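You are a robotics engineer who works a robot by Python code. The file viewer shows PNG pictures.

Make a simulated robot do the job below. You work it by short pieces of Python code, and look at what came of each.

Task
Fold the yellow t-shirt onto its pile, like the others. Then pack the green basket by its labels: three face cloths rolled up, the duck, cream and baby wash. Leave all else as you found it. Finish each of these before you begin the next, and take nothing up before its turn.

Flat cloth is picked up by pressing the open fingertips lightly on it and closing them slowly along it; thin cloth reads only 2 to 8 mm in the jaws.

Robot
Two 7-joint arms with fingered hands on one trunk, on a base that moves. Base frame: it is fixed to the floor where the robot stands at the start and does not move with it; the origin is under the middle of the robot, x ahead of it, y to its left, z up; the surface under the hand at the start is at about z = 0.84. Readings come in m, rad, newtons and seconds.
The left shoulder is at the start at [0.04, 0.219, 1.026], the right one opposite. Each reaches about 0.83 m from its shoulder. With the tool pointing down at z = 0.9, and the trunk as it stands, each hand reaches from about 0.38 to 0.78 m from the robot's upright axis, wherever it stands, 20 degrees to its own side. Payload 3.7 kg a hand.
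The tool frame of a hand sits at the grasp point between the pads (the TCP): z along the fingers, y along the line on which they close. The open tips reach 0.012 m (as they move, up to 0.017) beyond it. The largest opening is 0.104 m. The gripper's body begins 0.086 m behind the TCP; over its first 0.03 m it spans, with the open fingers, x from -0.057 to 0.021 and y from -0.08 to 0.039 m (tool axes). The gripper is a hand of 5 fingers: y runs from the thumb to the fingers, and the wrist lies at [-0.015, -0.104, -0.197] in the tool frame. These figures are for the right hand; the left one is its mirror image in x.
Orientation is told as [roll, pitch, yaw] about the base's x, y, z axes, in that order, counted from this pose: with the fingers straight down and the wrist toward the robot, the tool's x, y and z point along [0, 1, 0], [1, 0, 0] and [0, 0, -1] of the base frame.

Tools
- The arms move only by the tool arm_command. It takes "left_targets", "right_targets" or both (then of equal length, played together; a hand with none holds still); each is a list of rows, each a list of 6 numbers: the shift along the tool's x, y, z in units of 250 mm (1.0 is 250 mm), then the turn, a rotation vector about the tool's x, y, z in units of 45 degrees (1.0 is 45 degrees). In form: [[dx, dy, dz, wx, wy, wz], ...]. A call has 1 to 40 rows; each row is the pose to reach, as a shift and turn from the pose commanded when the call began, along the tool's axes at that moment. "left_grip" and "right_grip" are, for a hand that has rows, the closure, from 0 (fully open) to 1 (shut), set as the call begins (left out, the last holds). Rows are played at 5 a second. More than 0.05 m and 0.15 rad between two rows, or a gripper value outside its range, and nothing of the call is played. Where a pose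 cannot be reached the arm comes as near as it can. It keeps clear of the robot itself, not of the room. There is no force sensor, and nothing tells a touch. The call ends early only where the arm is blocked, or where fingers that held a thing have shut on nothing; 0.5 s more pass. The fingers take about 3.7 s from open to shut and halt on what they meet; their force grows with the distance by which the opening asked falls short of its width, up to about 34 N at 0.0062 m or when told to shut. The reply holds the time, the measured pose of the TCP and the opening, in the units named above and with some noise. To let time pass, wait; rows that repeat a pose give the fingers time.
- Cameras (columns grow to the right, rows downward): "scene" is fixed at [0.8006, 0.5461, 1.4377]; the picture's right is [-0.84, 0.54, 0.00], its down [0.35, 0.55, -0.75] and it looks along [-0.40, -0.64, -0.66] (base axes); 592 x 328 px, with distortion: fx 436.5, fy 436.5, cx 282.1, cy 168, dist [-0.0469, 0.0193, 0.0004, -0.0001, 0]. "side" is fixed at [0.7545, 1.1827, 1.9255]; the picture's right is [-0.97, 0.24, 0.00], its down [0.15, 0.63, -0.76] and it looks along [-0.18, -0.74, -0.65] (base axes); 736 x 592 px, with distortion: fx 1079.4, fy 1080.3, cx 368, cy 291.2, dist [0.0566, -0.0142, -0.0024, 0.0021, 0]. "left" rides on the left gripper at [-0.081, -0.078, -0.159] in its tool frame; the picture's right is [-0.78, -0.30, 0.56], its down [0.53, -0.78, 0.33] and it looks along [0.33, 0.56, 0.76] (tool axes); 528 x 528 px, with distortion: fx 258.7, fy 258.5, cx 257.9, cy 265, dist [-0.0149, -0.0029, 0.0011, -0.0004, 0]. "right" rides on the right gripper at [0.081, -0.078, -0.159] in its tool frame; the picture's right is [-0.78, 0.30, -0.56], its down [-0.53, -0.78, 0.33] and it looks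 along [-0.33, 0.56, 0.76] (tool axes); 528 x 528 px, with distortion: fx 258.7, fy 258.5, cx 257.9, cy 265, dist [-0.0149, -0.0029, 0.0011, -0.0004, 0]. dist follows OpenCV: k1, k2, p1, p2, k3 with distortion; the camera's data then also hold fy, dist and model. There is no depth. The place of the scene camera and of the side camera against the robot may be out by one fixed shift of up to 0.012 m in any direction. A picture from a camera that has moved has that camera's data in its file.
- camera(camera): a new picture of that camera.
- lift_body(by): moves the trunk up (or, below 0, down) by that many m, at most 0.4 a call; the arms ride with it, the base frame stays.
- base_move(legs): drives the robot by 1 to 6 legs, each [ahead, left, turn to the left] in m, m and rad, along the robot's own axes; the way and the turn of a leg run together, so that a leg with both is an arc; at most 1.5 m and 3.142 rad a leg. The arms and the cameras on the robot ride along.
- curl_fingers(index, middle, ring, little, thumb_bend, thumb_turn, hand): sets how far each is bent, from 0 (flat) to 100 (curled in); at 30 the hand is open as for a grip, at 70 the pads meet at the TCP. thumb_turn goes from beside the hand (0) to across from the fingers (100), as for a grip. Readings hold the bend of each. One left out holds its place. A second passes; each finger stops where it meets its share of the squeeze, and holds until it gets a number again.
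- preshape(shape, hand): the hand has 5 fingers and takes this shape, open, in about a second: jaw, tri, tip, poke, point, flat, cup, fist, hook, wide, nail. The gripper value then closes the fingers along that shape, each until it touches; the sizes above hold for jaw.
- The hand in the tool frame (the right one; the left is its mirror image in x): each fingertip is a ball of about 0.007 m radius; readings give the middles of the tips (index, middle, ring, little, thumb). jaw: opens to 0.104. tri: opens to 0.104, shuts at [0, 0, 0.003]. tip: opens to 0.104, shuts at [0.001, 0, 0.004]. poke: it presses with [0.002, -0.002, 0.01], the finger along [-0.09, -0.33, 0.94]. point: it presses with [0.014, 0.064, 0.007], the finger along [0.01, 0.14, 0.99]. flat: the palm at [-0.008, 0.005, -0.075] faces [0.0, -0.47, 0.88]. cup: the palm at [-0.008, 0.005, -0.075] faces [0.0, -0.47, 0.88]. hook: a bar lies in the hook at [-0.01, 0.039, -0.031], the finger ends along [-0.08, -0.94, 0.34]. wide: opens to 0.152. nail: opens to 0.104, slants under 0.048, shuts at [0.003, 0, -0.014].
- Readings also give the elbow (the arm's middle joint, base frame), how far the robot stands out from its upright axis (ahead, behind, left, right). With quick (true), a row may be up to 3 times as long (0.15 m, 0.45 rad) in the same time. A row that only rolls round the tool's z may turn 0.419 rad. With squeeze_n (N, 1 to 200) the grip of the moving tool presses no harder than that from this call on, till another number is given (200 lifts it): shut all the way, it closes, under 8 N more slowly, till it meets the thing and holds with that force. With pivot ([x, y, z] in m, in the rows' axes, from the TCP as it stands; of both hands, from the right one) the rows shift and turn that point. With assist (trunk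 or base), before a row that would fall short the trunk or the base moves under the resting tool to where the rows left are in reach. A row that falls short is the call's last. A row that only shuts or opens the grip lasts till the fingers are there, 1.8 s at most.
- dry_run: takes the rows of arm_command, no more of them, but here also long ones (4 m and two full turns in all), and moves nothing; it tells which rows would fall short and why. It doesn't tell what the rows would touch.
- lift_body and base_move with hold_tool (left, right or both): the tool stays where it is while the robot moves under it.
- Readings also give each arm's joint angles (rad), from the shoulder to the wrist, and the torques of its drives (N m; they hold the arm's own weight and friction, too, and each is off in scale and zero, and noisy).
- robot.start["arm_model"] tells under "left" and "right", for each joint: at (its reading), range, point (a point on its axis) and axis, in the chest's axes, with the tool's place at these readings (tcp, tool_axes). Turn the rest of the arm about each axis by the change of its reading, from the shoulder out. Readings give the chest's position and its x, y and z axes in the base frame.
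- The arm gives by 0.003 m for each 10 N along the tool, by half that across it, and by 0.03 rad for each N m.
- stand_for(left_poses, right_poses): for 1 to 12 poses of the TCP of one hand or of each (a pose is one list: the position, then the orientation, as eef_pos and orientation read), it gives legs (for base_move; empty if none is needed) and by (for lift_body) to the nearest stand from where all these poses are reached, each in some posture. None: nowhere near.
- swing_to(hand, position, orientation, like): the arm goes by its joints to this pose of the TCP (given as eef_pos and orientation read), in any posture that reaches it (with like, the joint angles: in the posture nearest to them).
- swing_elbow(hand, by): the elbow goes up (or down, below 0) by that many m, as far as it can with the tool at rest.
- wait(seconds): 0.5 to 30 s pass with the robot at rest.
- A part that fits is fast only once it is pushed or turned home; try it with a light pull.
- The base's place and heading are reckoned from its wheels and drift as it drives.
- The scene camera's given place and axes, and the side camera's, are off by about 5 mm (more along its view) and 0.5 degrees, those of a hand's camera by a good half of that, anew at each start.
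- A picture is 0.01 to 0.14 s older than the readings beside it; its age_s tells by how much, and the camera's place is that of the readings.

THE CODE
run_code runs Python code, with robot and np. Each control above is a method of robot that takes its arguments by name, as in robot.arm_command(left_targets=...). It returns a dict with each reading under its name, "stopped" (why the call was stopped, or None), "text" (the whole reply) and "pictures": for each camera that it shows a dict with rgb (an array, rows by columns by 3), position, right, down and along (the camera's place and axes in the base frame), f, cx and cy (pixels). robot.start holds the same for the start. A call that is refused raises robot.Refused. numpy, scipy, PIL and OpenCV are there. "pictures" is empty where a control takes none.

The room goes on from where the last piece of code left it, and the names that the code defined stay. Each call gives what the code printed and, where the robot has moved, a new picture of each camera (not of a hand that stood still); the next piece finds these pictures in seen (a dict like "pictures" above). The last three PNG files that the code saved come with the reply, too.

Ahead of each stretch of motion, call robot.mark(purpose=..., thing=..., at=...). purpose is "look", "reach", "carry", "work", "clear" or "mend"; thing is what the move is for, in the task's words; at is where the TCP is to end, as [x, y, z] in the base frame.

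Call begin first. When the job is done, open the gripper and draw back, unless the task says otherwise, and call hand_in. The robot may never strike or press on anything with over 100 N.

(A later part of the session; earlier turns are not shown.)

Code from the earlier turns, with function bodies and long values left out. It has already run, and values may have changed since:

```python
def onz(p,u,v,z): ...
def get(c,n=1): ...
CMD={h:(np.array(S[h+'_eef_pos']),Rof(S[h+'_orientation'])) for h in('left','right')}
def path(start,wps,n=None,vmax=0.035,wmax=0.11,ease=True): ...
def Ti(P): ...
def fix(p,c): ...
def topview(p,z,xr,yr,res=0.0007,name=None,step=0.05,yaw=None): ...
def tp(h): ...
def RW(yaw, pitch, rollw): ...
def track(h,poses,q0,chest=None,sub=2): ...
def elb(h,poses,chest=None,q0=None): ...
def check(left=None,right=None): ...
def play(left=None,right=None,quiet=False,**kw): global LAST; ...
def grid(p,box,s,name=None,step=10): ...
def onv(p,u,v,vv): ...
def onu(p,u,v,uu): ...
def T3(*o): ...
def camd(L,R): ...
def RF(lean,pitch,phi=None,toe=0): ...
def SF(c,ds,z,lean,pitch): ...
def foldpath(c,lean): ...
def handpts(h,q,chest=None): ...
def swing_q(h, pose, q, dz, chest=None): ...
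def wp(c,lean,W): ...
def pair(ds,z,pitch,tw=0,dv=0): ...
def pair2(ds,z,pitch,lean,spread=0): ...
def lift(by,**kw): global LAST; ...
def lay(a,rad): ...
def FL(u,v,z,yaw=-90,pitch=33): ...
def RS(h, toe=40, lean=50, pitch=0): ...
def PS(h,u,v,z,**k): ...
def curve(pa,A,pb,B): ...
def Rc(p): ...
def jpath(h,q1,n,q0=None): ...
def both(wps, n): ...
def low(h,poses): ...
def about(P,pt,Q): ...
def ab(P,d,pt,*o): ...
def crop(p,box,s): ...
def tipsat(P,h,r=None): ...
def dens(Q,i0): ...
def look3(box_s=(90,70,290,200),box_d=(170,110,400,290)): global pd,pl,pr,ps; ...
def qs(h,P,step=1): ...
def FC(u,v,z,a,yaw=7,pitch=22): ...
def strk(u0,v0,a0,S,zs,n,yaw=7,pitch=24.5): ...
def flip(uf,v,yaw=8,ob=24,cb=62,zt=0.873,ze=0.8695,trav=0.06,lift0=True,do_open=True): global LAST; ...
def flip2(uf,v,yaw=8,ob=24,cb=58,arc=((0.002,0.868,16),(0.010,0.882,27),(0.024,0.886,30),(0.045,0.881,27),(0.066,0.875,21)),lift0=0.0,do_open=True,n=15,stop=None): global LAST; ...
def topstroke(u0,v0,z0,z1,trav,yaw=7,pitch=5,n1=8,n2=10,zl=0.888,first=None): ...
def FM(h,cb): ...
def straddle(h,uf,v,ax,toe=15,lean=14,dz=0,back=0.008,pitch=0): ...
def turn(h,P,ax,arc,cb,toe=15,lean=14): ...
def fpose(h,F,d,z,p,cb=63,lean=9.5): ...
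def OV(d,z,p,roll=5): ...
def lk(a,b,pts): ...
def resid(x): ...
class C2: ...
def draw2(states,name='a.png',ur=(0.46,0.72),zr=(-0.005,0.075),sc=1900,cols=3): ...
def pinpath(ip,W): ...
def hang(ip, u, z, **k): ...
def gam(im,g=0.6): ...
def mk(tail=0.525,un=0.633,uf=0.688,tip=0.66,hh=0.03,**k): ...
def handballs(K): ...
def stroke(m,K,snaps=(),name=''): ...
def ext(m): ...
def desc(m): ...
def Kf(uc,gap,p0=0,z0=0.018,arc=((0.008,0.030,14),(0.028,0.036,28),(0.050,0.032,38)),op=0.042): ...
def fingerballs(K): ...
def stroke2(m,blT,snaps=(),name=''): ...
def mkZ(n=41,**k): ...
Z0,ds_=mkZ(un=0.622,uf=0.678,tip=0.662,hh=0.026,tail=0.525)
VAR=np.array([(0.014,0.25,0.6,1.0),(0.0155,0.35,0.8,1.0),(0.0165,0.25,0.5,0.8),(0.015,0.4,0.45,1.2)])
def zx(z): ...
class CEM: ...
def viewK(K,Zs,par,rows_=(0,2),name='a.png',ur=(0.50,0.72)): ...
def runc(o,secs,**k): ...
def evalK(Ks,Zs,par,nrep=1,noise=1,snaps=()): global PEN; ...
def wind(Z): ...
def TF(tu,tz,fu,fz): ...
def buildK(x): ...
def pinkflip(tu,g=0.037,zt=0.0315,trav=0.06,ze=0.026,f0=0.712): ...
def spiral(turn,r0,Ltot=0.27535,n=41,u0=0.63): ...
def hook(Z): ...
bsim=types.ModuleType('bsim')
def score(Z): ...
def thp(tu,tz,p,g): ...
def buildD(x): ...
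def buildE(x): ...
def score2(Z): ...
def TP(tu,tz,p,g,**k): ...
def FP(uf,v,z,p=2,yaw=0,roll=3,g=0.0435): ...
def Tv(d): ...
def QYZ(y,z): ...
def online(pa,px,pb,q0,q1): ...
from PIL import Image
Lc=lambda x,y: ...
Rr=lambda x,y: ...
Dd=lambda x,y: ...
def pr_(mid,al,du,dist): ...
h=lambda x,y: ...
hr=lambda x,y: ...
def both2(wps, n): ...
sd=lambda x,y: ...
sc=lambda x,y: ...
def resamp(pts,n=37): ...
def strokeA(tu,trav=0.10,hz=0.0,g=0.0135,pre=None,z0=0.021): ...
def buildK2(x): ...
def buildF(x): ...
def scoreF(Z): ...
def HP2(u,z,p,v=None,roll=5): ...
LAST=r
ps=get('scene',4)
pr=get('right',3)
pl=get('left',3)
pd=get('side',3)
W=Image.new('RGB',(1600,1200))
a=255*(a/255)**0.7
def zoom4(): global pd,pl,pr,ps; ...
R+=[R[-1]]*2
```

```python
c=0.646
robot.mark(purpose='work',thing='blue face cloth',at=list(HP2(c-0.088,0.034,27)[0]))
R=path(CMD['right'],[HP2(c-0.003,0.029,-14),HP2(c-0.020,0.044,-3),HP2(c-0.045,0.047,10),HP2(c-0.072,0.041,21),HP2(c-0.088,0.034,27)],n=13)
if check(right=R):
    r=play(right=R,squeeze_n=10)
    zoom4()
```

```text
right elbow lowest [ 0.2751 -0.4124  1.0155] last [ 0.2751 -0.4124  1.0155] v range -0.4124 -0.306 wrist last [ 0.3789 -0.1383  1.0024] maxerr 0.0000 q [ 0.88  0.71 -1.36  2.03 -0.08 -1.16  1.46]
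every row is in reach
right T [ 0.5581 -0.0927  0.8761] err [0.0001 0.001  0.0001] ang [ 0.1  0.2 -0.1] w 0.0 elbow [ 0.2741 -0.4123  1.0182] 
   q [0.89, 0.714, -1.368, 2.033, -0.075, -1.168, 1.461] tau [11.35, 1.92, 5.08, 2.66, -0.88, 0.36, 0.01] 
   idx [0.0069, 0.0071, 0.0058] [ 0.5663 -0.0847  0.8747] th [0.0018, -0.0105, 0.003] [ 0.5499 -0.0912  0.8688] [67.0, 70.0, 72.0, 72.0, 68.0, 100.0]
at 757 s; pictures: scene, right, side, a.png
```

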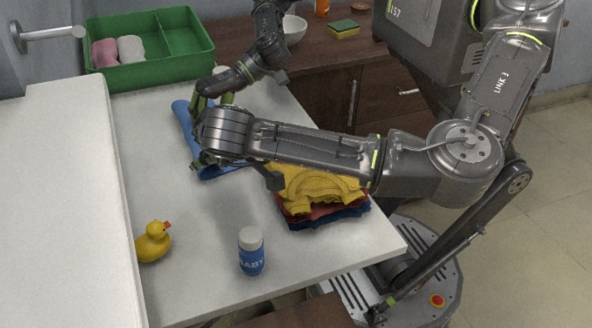

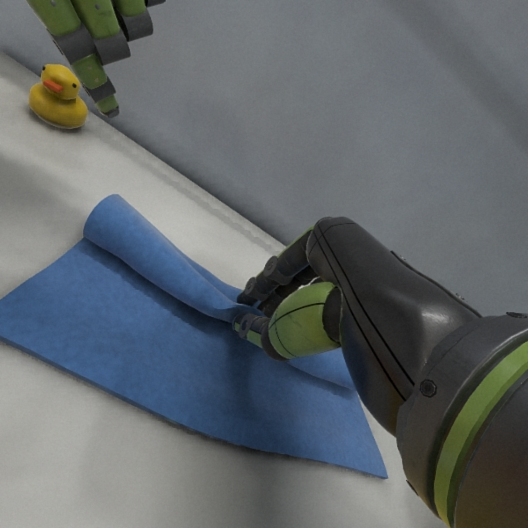

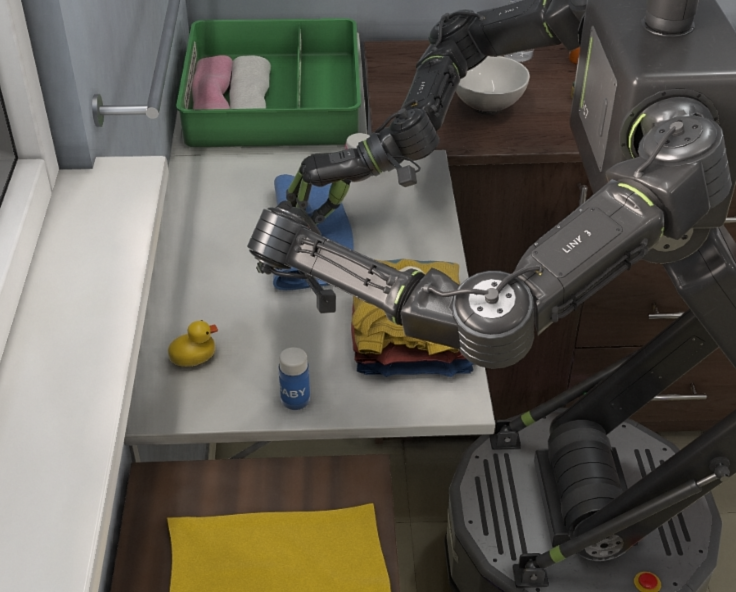

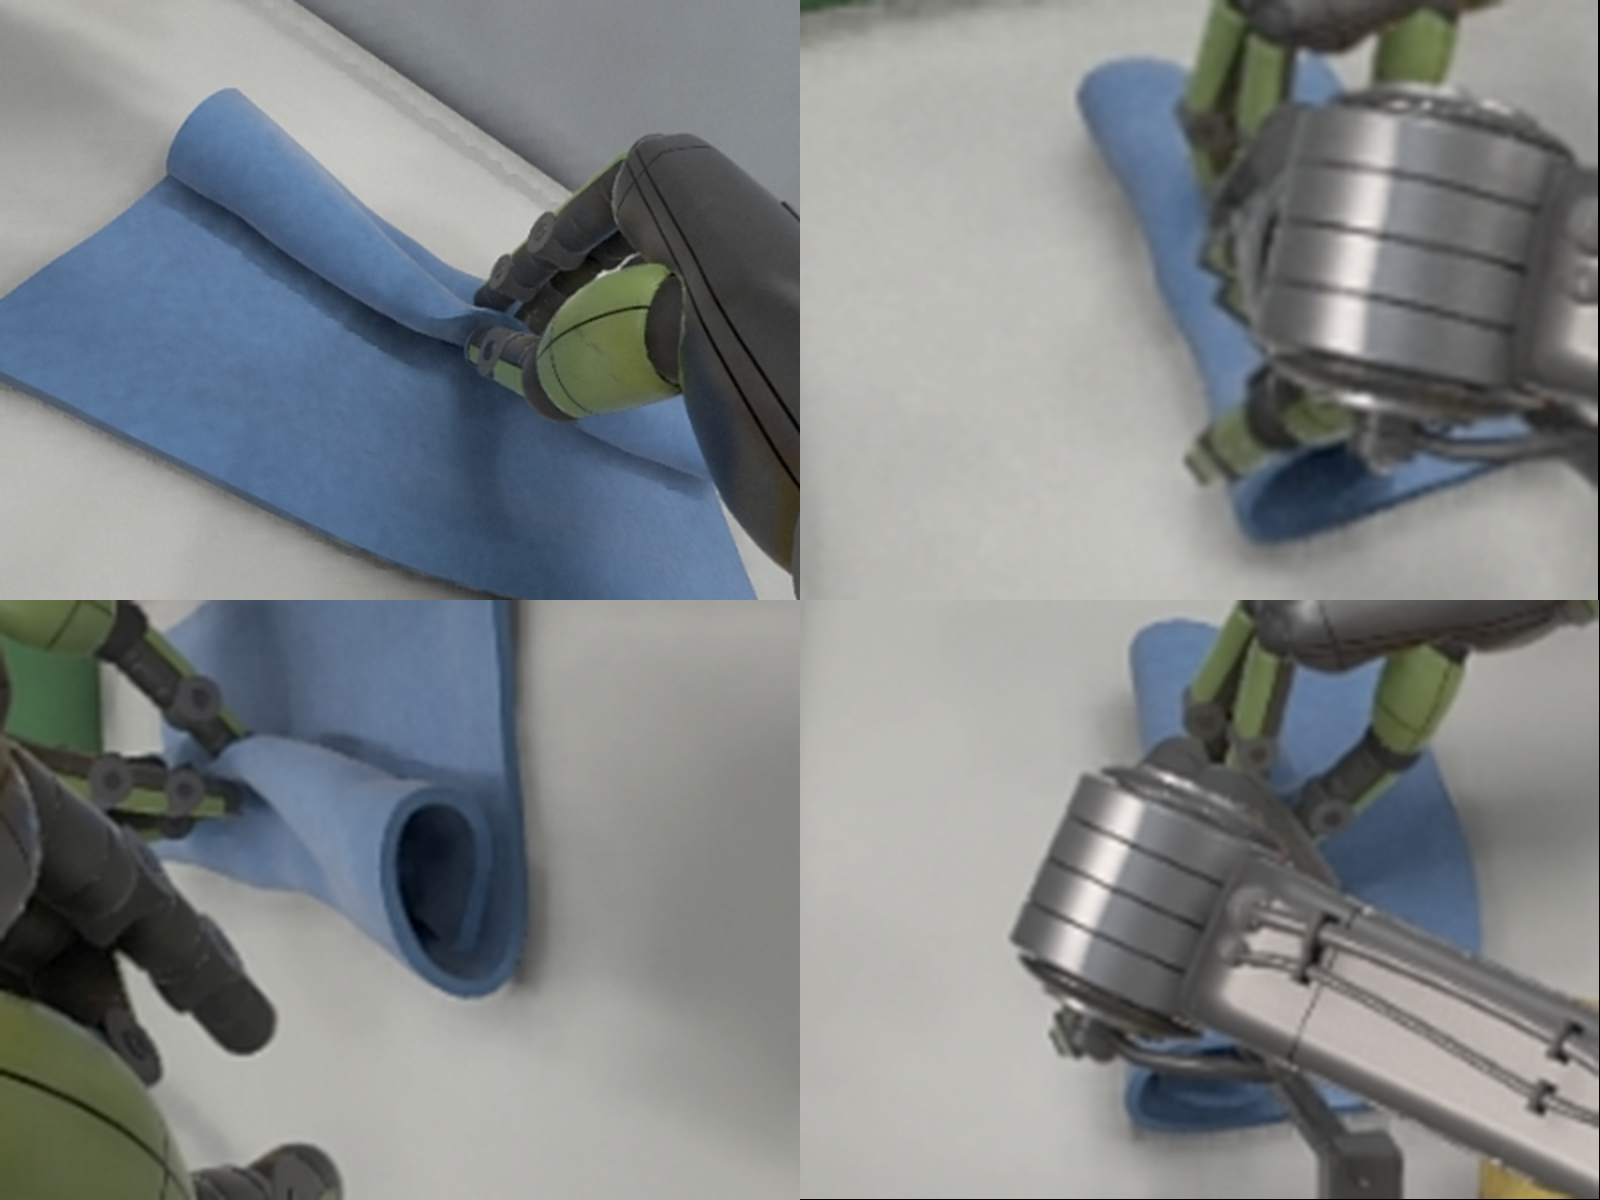

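```python
R=path(CMD['right'],[HP2(c-0.096,0.028,24),HP2(c-0.104,0.027,19)],n=6)
R+=path(R[-1],[HP2(c-0.10,0.045,14),HP2(c-0.06,0.06,8),HP2(0.635,0.058,4)],n=9)
r=play(right=R,right_grip=0.70,squeeze_n=10)
zoom4()
```

```text
right T [ 0.6354 -0.0856  0.9001] err [0.0004 0.0015 0.0001] ang [-0.   0.2  0.1] w 0.0326 elbow [ 0.3415 -0.3605  1.0691] 
   q [1.178, 0.52, -1.271, 1.576, 0.684, -1.182, 1.03] tau [15.53, 2.06, 6.13, 1.87, -0.65, 0.65, 0.1] 
   idx [0.0066, 0.0228, 0.004] [ 0.6579 -0.077   0.8982] th [0.0001, -0.0237, 0.003] [ 0.612  -0.0869  0.8956] [58.0, 58.0, 58.0, 58.0, 58.0, 100.0]
at 761 s; pictures: scene, right, side, a.png
```

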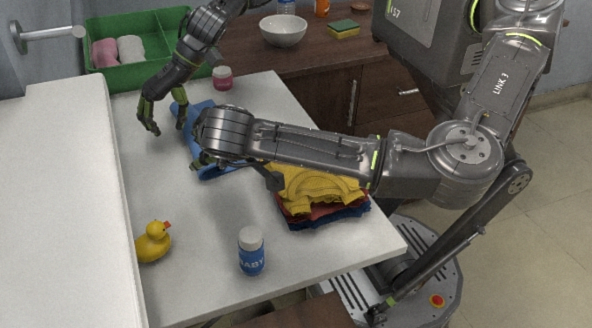

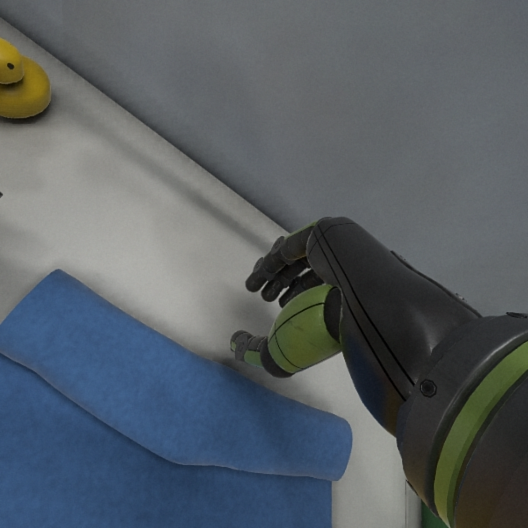

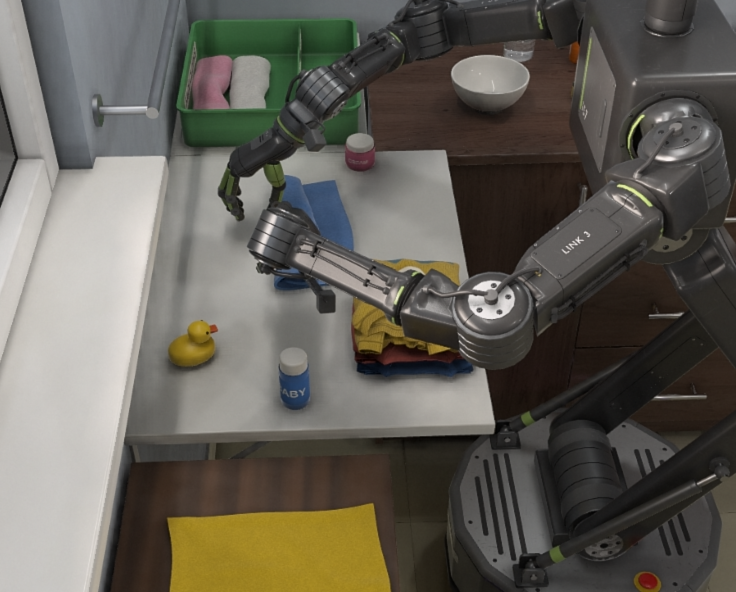

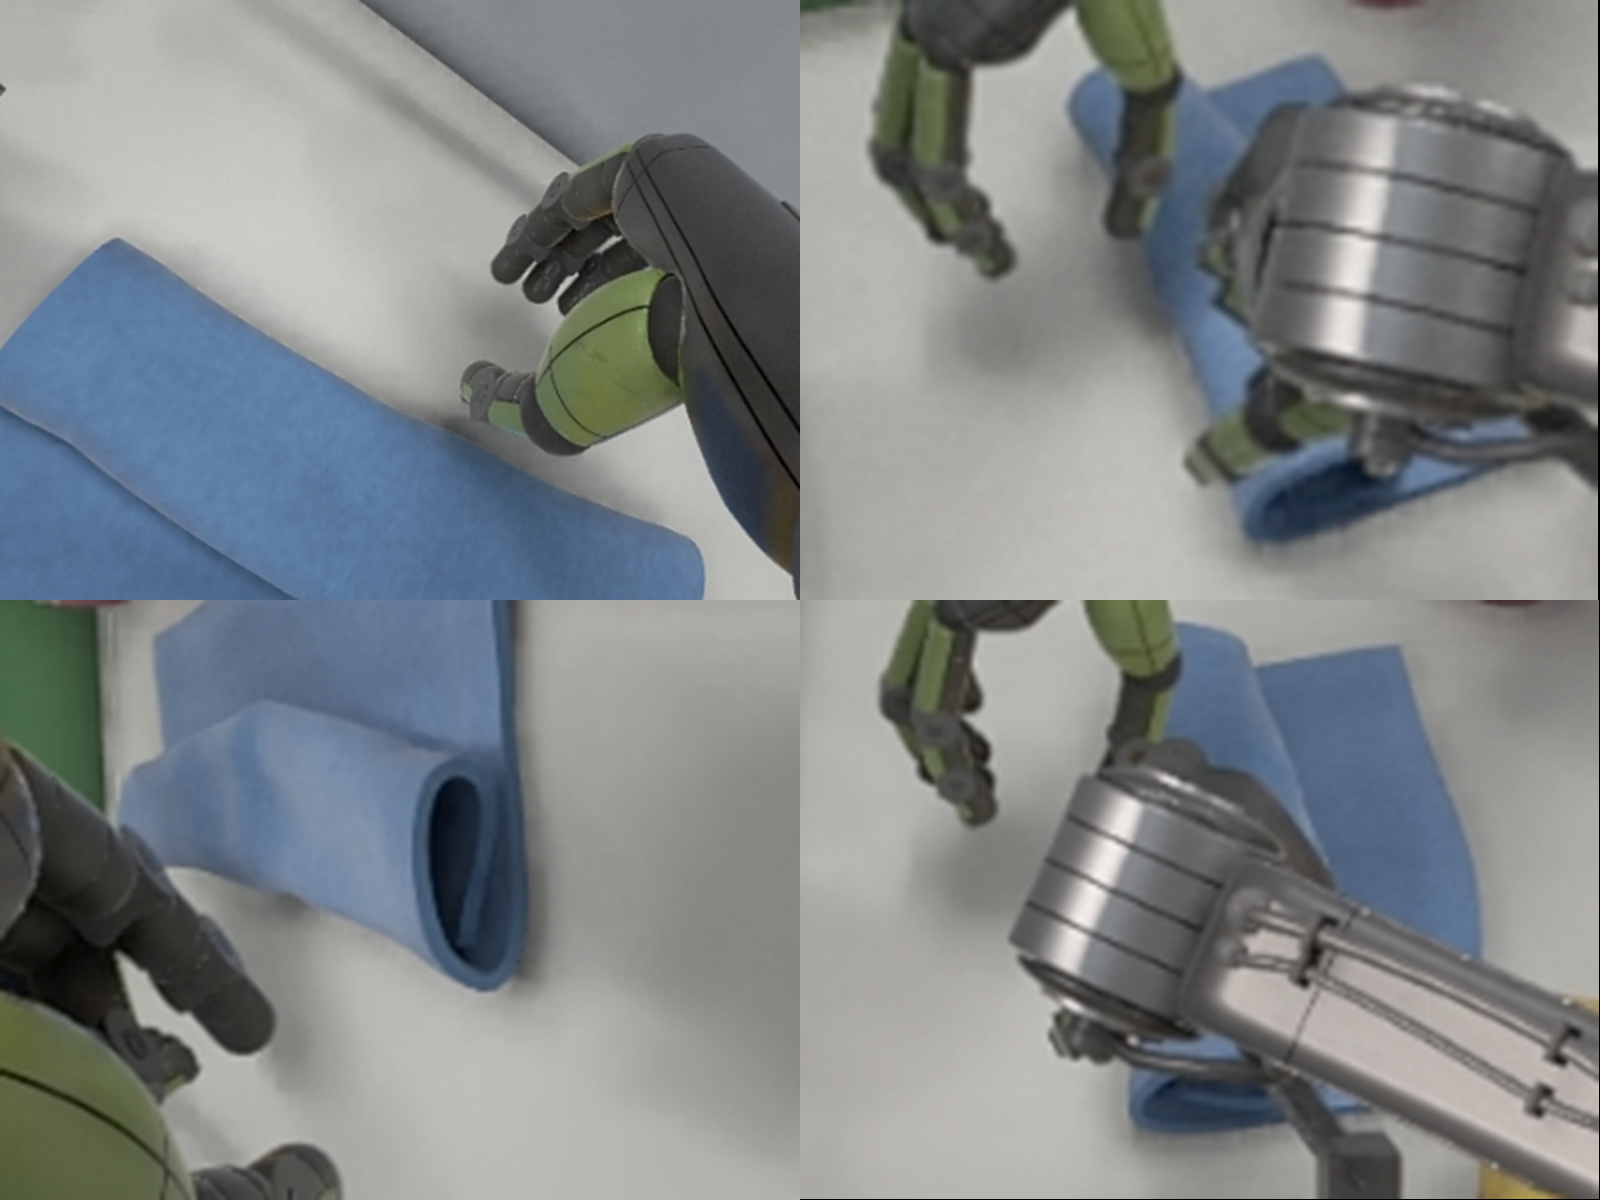

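```python
for q in [(60,269),(110,303),(160,335),(205,359),(250,380),(300,402),(345,420)]: print('far',Ti(onz(pr,*q,0.856)))
for q in [(2,353),(35,371),(100,418),(165,460),(230,468),(300,476),(338,480)]: print('front',Ti(onz(pr,*q,0.852)))
zl=lambda x,y:(200+x/4,190+(y-600)/4)
for q in [(487,990),(450,960),(418,880),(425,790),(458,758),(490,790),(480,880),(466,948),(522,900),(505,620)]: print(q,onv(pl,*zl(*q),0.038))
zs=lambda x,y:(200+(x-800)/4.44,170+(y-600)/4.44)
print('near edge',Ti(onz(pd,*zs(1398,646),0.8435)),Ti(onz(pd,*zs(1455,810),0.8435)),Ti(onz(pd,*zs(1479,920),0.8435)))
print('left end',Ti(onz(pd,*zs(1130,1105),0.851)))
topview(pr,0.855,(0.46,0.68),(-0.27,0.07),res=0.0004,name='t.png')
```

```text
far [0.6042 0.0425 0.856 ]
far [0.6011 0.0022 0.856 ]
far [ 0.5989 -0.0402  0.856 ]
far [ 0.5998 -0.0798  0.856 ]
far [ 0.6028 -0.1226  0.856 ]
far [ 0.6075 -0.1759  0.856 ]
far [ 0.6138 -0.2308  0.856 ]
front [0.5469 0.0315 0.852 ]
front [0.5462 0.0109 0.852 ]
front [ 0.539  -0.0365  0.852 ]
front [ 0.5332 -0.086   0.852 ]
front [ 0.5437 -0.1323  0.852 ]
front [ 0.5576 -0.194   0.852 ]
front [ 0.5669 -0.2345  0.852 ]
(487, 990) [0.6034 0.038  0.8522]
(450, 960) [0.5942 0.038  0.8634]
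(418, 880) [0.5732 0.038  0.8728]
(425, 790) [0.5518 0.038  0.8712]
(458, 758) [0.5447 0.038  0.8623]
(490, 790) [0.5529 0.038  0.853 ]
(480, 880) [0.5749 0.038  0.8552]
(466, 948) [0.5917 0.038  0.8588]
(522, 900) [0.5812 0.038  0.8425]
(505, 620) [0.5131 0.038  0.85  ]
near edge [ 0.5055 -0.2457  0.8435] [ 0.4858 -0.1375  0.8435] [ 0.4787 -0.0702  0.8435]
left end [0.6027 0.0388 0.851 ]
at 761 s; pictures: t.png
```

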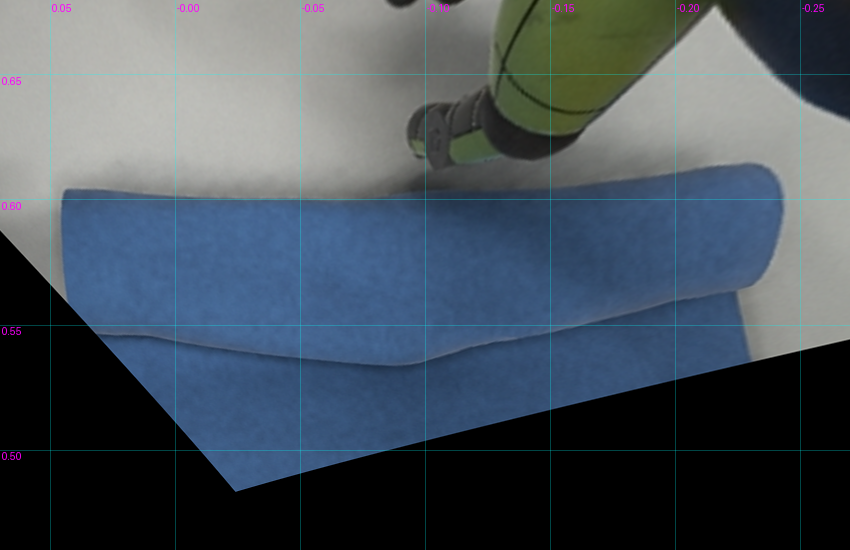

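```python
def state(front,far,ht,tail=0.480):
    r1=(ht-0.00275)/2; r2=(ht-0.0085)/2
    pts=[(tail,0.00275),(far-0.00275-r1,0.00275)]
    for a in np.linspace(-80,90,12): pts.append((far-0.00275-r1+r1*np.cos(np.radians(a)),0.00275+r1+r1*np.sin(np.radians(a))))
    for a in np.linspace(90,270,12): pts.append((front+0.00275+r2+r2*np.cos(np.radians(a)),0.0085+r2+r2*np.sin(np.radians(a))))
    r3=r1-0.0057; pts.append((far-0.00275-r1,0.0085))
    for a in np.linspace(-80,150,12): pts.append((far-0.00275-r1+r3*np.cos(np.radians(a)),0.00275+r1+r3*np.sin(np.radians(a))))
    z=np.array([complex(*p) for p in pts]); d=np.r_[0,np.cumsum(abs(np.diff(z)))]; sx=np.arange(37)*ds_
    return np.interp(sx,d,z.real)+1j*np.interp(sx,d,z.imag)
Zs=np.array([state(0.536,0.600,0.027),state(0.540,0.600,0.029),state(0.538,0.601,0.028),state(0.543,0.601,0.03)])
print([z[-1].round(3) for z in Zs])
def buildG(x):
    z1,u2,z2,u3,z3,g3,du4,z4,p4,u5,z5,p5,u6,z6,p6=x; g=0.026
    W=[thp(0.612,0.024,0,g),thp(0.595,z1,-7,g),thp(u2,z2,-14,g),thp(u3,z3,-20,g3),thp(u3+du4,z4,p4,g3),thp(u5,z5,p5,g3),thp(u6,z6,p6,g3+0.012)]
    return buildK2(W)
def scoreG(Z):
    tu,w,tail,u=bsim.meas(Z); s_=np.minimum(tu,740)/180+np.minimum(wind(Z),740)/180-25*np.maximum(w-0.06,0)-600*np.maximum(PEN[:,0]-0.003,0)
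    return np.nan_to_num(s_,nan=0)
x0=[0.027,0.555,0.026,0.556,0.022,0.0135,-0.02,0.042,0,0.475,0.033,25,0.45,0.022,20]
sg=[0.002,0.008,0.002,0.008,0.002,0.0015,0.008,0.005,6,0.01,0.005,6,0.012,0.004,6]
o2=CEM(x0,sg,Zs,VAR,build=buildG,sc=scoreG)
runc(o2,80,P=64,el=10)
print(np.round(o2.m,4).tolist())
Z=viewK(buildG(o2.m),Zs,VAR,ur=(0.44,0.65)); print(wind(Z))
```

```text
[np.complex128(0.586+0.009j), np.complex128(0.59+0.012j), np.complex128(0.587+0.009j), np.complex128(0.592+0.014j)]
4.02/5.28/5.96 5.15/6.17/6.74 5.95/6.16/6.63 6.49/6.67/6.82 6.11/6.71/6.89 6.75/6.68/6.86 6.84/6.78/6.98 6.73/6.77/6.93 6.76/6.78/6.90 6.83/6.81/6.96 6.81/6.78/6.82 6.29/6.42/6.74 5.22/6.63/6.82 6.79/6.77/6.86 
[0.026, 0.5504, 0.0248, 0.5833, 0.0136, 0.0137, -0.037, 0.0419, -15.7168, 0.5001, 0.0251, 13.2607, 0.42, 0.0063, 33.2719]
[[ 6.38000e-01  2.75000e-02  0.00000e+00 -2.60000e-02  2.60000e-02]
 [ 6.21200e-01  2.63000e-02 -7.00000e+00 -2.60000e-02  2.60000e-02]
 [ 5.76400e-01  2.19000e-02 -1.40000e+01 -2.60000e-02  2.60000e-02]
 [ 5.97400e-01  1.65000e-02 -2.00000e+01 -1.37000e-02  1.37000e-02]
 [ 5.60400e-01  4.16000e-02 -1.57168e+01 -1.37000e-02  1.37000e-02]
 [ 5.12600e-01  3.16000e-02  1.32607e+01 -1.37000e-02  1.37000e-02]
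 [ 4.39500e-01  3.05000e-02  3.32719e+01 -2.57000e-02  2.57000e-02]]
[[ 5.52436e+02  5.54288e+02  5.69809e+02  5.51770e+02]
 [ 6.50000e-02  6.80000e-02  6.70000e-02  7.50000e-02]
 [ 1.80000e-02  3.00000e-03  8.00000e-03 -2.80000e-02]
 [ 5.13000e-01  5.12000e-01  5.19000e-01  4.89000e-01]]
[714.61636106 708.96829181 722.23423413 684.82312102]
at 761 s; pictures: a.png
```

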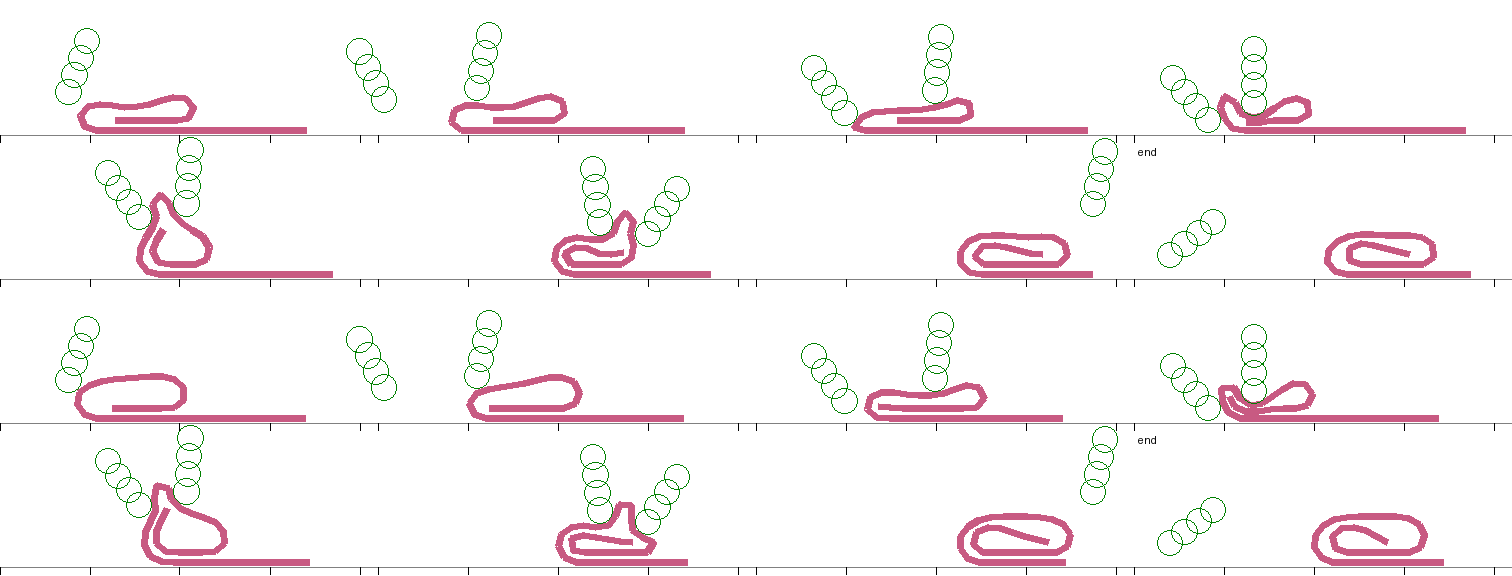

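```python
robot.mark(purpose='work',thing='blue face cloth',at=list(HP2(0.47,0.037,28)[0]))
g=0.026
R=path(CMD['right'],[TP(0.600,0.034,1,g),TP(0.590,0.0265,-3,g),TP(0.572,0.025,-8,g),TP(0.558,0.0235,-11,g),HP2(0.581,0.018,-11)],n=12)
for P in R: print(Ti(P[0]),end=' ')
r=play(right=R,right_grip=0.65,squeeze_n=10)
print(tipsat(CMD['right'],'right'))
zoom4(); topview(pr,0.855,(0.46,0.68),(-0.27,0.07),res=0.0004,name='t.png')
```

```text
[ 0.6325 -0.0873  0.893 ] [ 0.6297 -0.0876  0.8865] [ 0.6266 -0.0878  0.8809] [ 0.6232 -0.0881  0.8764] [ 0.6194 -0.0885  0.8725] [ 0.6147 -0.0888  0.8701] [ 0.6092 -0.0893  0.8688] [ 0.6032 -0.0898  0.8678] [ 0.5972 -0.0903  0.8667] [ 0.5908 -0.0909  0.8657] [ 0.5851 -0.0914  0.8643] [ 0.581  -0.0917  0.86  ] right T [ 0.5818 -0.091   0.8609] err [0.0008 0.0007 0.0009] ang [ 0.1 -0.1 -0.1] w 0.0366 elbow [ 0.3377 -0.3621  1.063 ] 
   q [1.15, 0.525, -1.283, 1.571, 0.883, -1.297, 0.986] tau [14.47, 1.56, 5.3, 1.93, -0.29, 0.41, 0.06] 
   idx [0.0063, 0.0253, 0.0039] [ 0.6055 -0.0827  0.8529] th [-0.0005, -0.026, 0.0027] [ 0.5558 -0.093   0.8631] [56.0, 56.0, 56.0, 56.0, 55.0, 100.0]
[[ 0.6047 -0.0834  0.8519]
 [ 0.605  -0.1005  0.85  ]
 [ 0.6084 -0.1168  0.8523]
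 [ 0.6124 -0.1333  0.8634]
 [ 0.555  -0.0938  0.8623]]
at 764 s; pictures: scene, right, side, a.png, t.png
```

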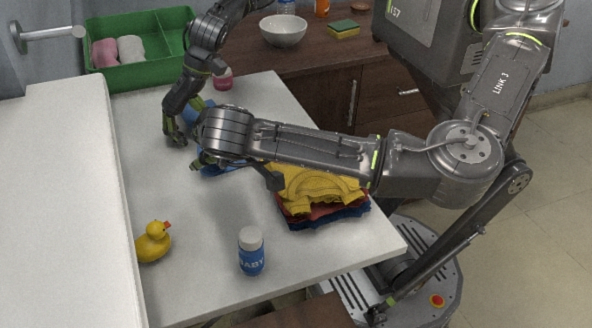

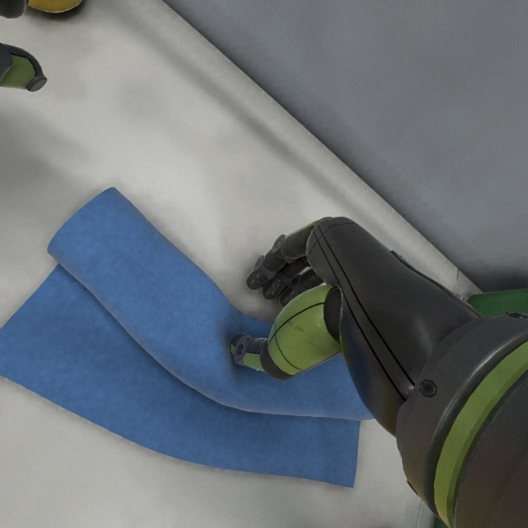

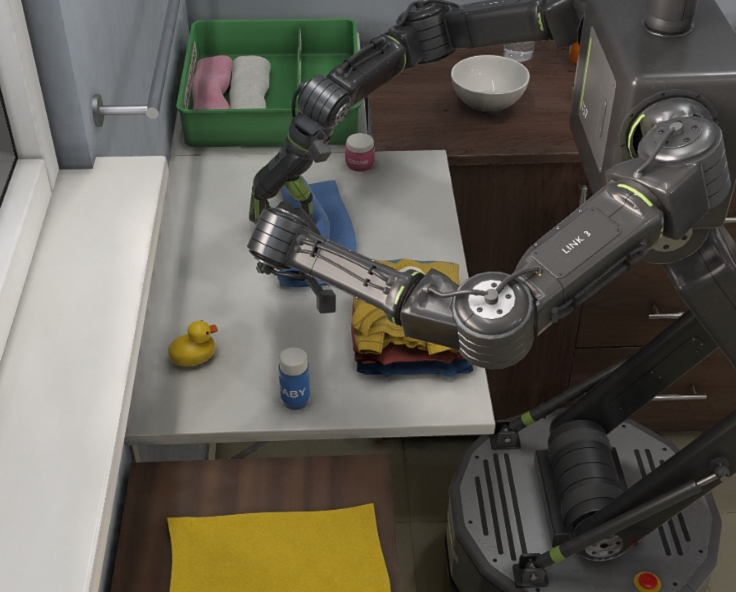

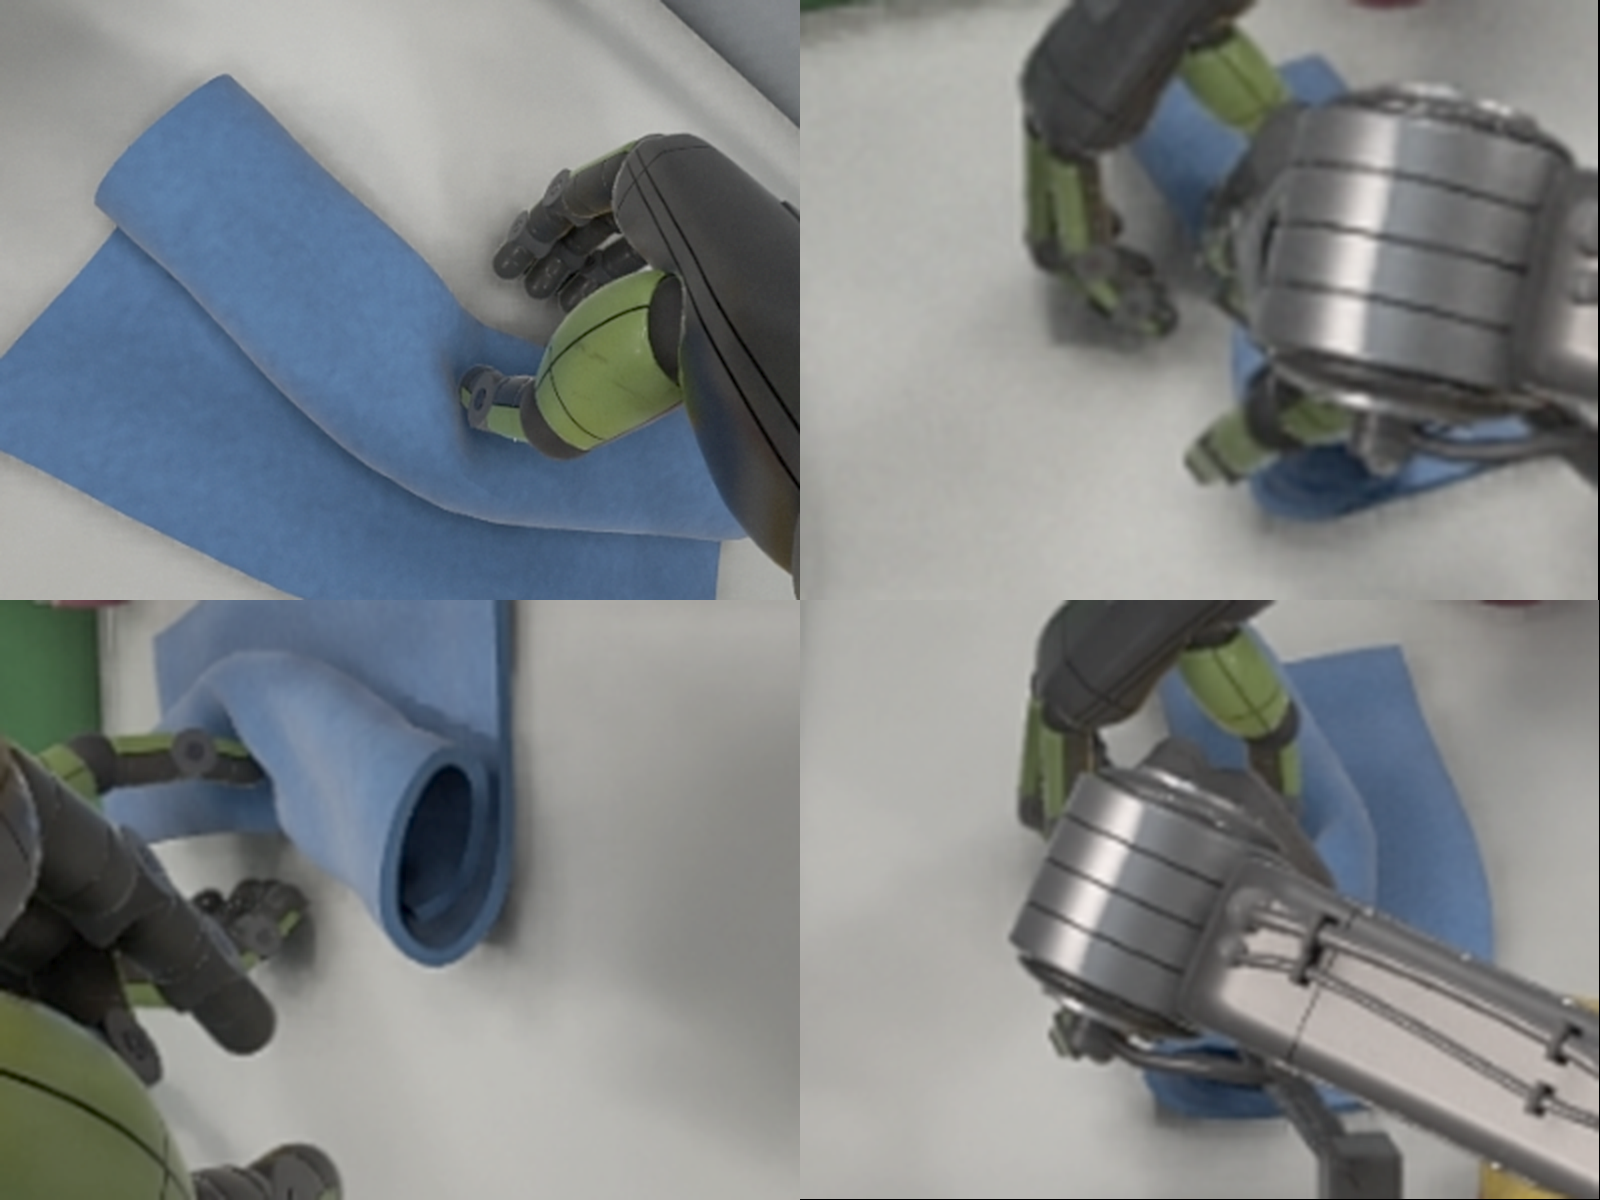

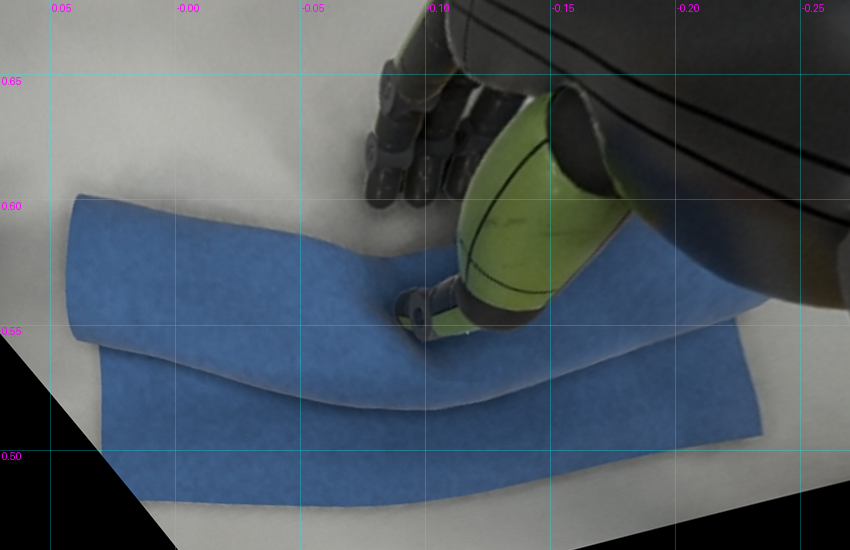

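```python
c=0.570
R=path(CMD['right'],[HP2(0.575,0.017,-14),HP2(c,0.017,-20)],n=5,ease=False); R+=[R[-1]]*3
r=play(right=R,right_grip=1,squeeze_n=10)
print(tipsat(CMD['right'],'right'))
zoom4()
```

```text
right T [ 0.5697 -0.0914  0.86  ] err [-0.0003  0.0012  0.001 ] ang [-0.2  0.2  0. ] w 0.0015 elbow [ 0.347  -0.3469  1.0682] 
   q [1.178, 0.475, -1.267, 1.461, 1.031, -1.395, 0.904] tau [14.3, 1.46, 5.13, 1.89, -0.17, 0.33, 0.06] 
   idx [0.0063, -0.0012, 0.0027] [ 0.5674 -0.0851  0.8584] th [0.0004, -0.0147, 0.0033] [ 0.5548 -0.0918  0.862 ] [72.0, 71.0, 72.0, 72.0, 65.0, 100.0]
[[ 0.5677 -0.0863  0.8574]
 [ 0.5724 -0.1039  0.8534]
 [ 0.5707 -0.1206  0.8572]
 [ 0.5769 -0.1362  0.8664]
 [ 0.5551 -0.093   0.861 ]]
at 766 s; pictures: scene, right, side, a.png
```

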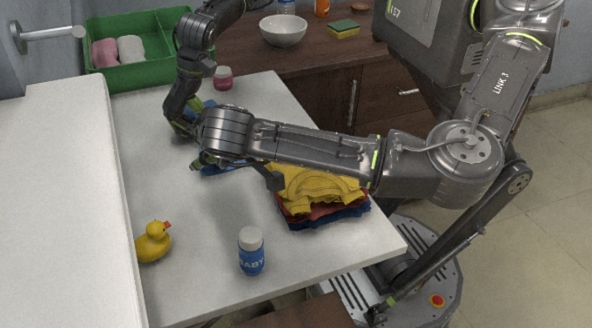

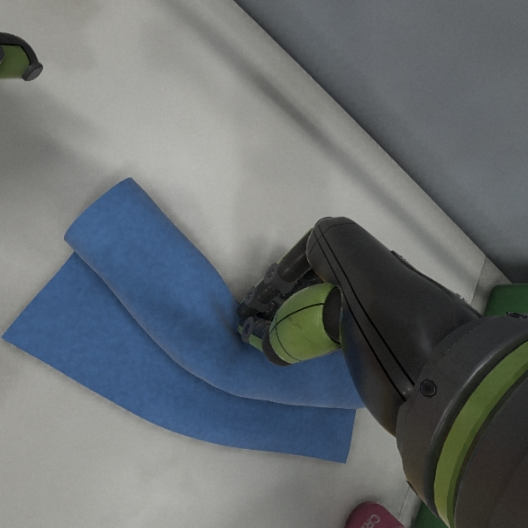

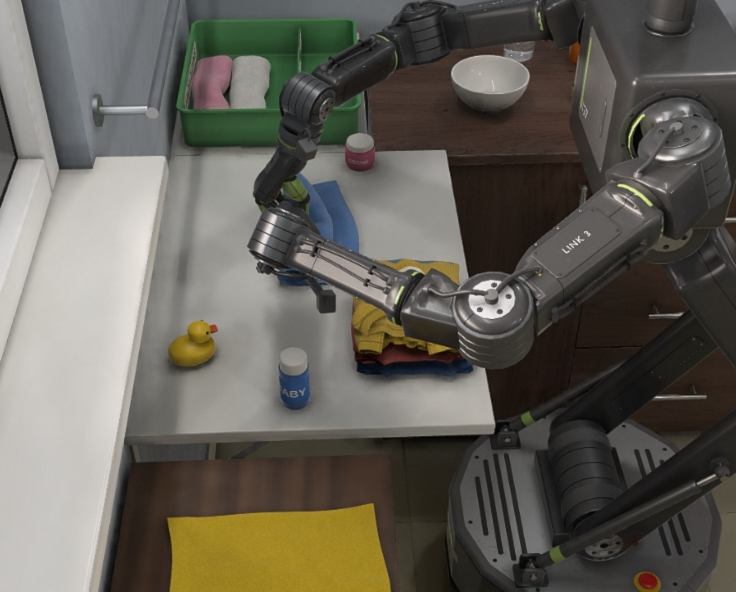

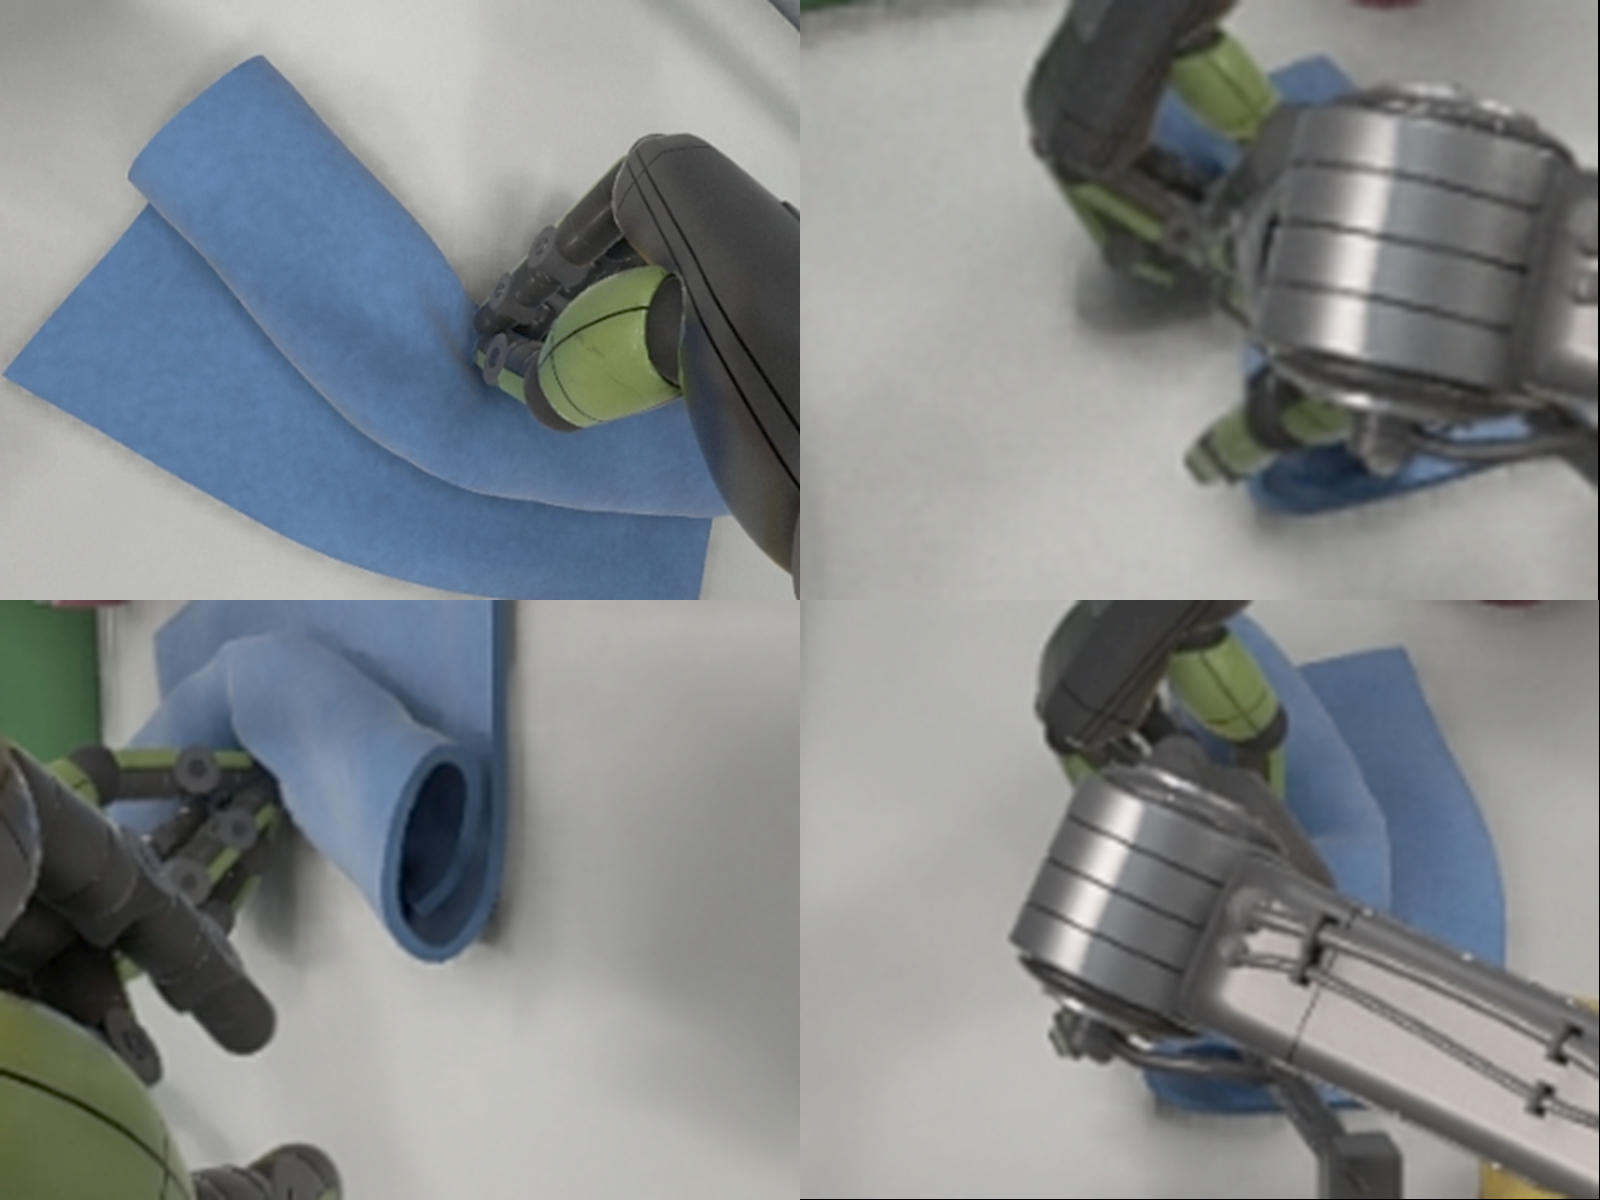

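```python
W=Image.new('RGB',(1600,600))
W.paste(crop(pr,(200,280,300,355),8),(0,0)); W.paste(crop(pl,(225,210,305,270),10),(800,0))
a=np.array(W).astype(float); a=255*(a/255)**0.6; Image.fromarray(a.astype(np.uint8)).save('a.png')
topview(pr,0.855,(0.44,0.66),(-0.27,0.07),res=0.0004,name='t.png')
print(LAST['right_fingertips'])
```

```text
[[0.0063, -0.0012, 0.0027], [-0.0118, 0.0034, 0.0037], [-0.028, -0.0006, -0.0003], [-0.043, 0.0011, -0.0121], [0.0004, -0.0147, 0.0033]]
at 766 s; pictures: a.png, t.png
```

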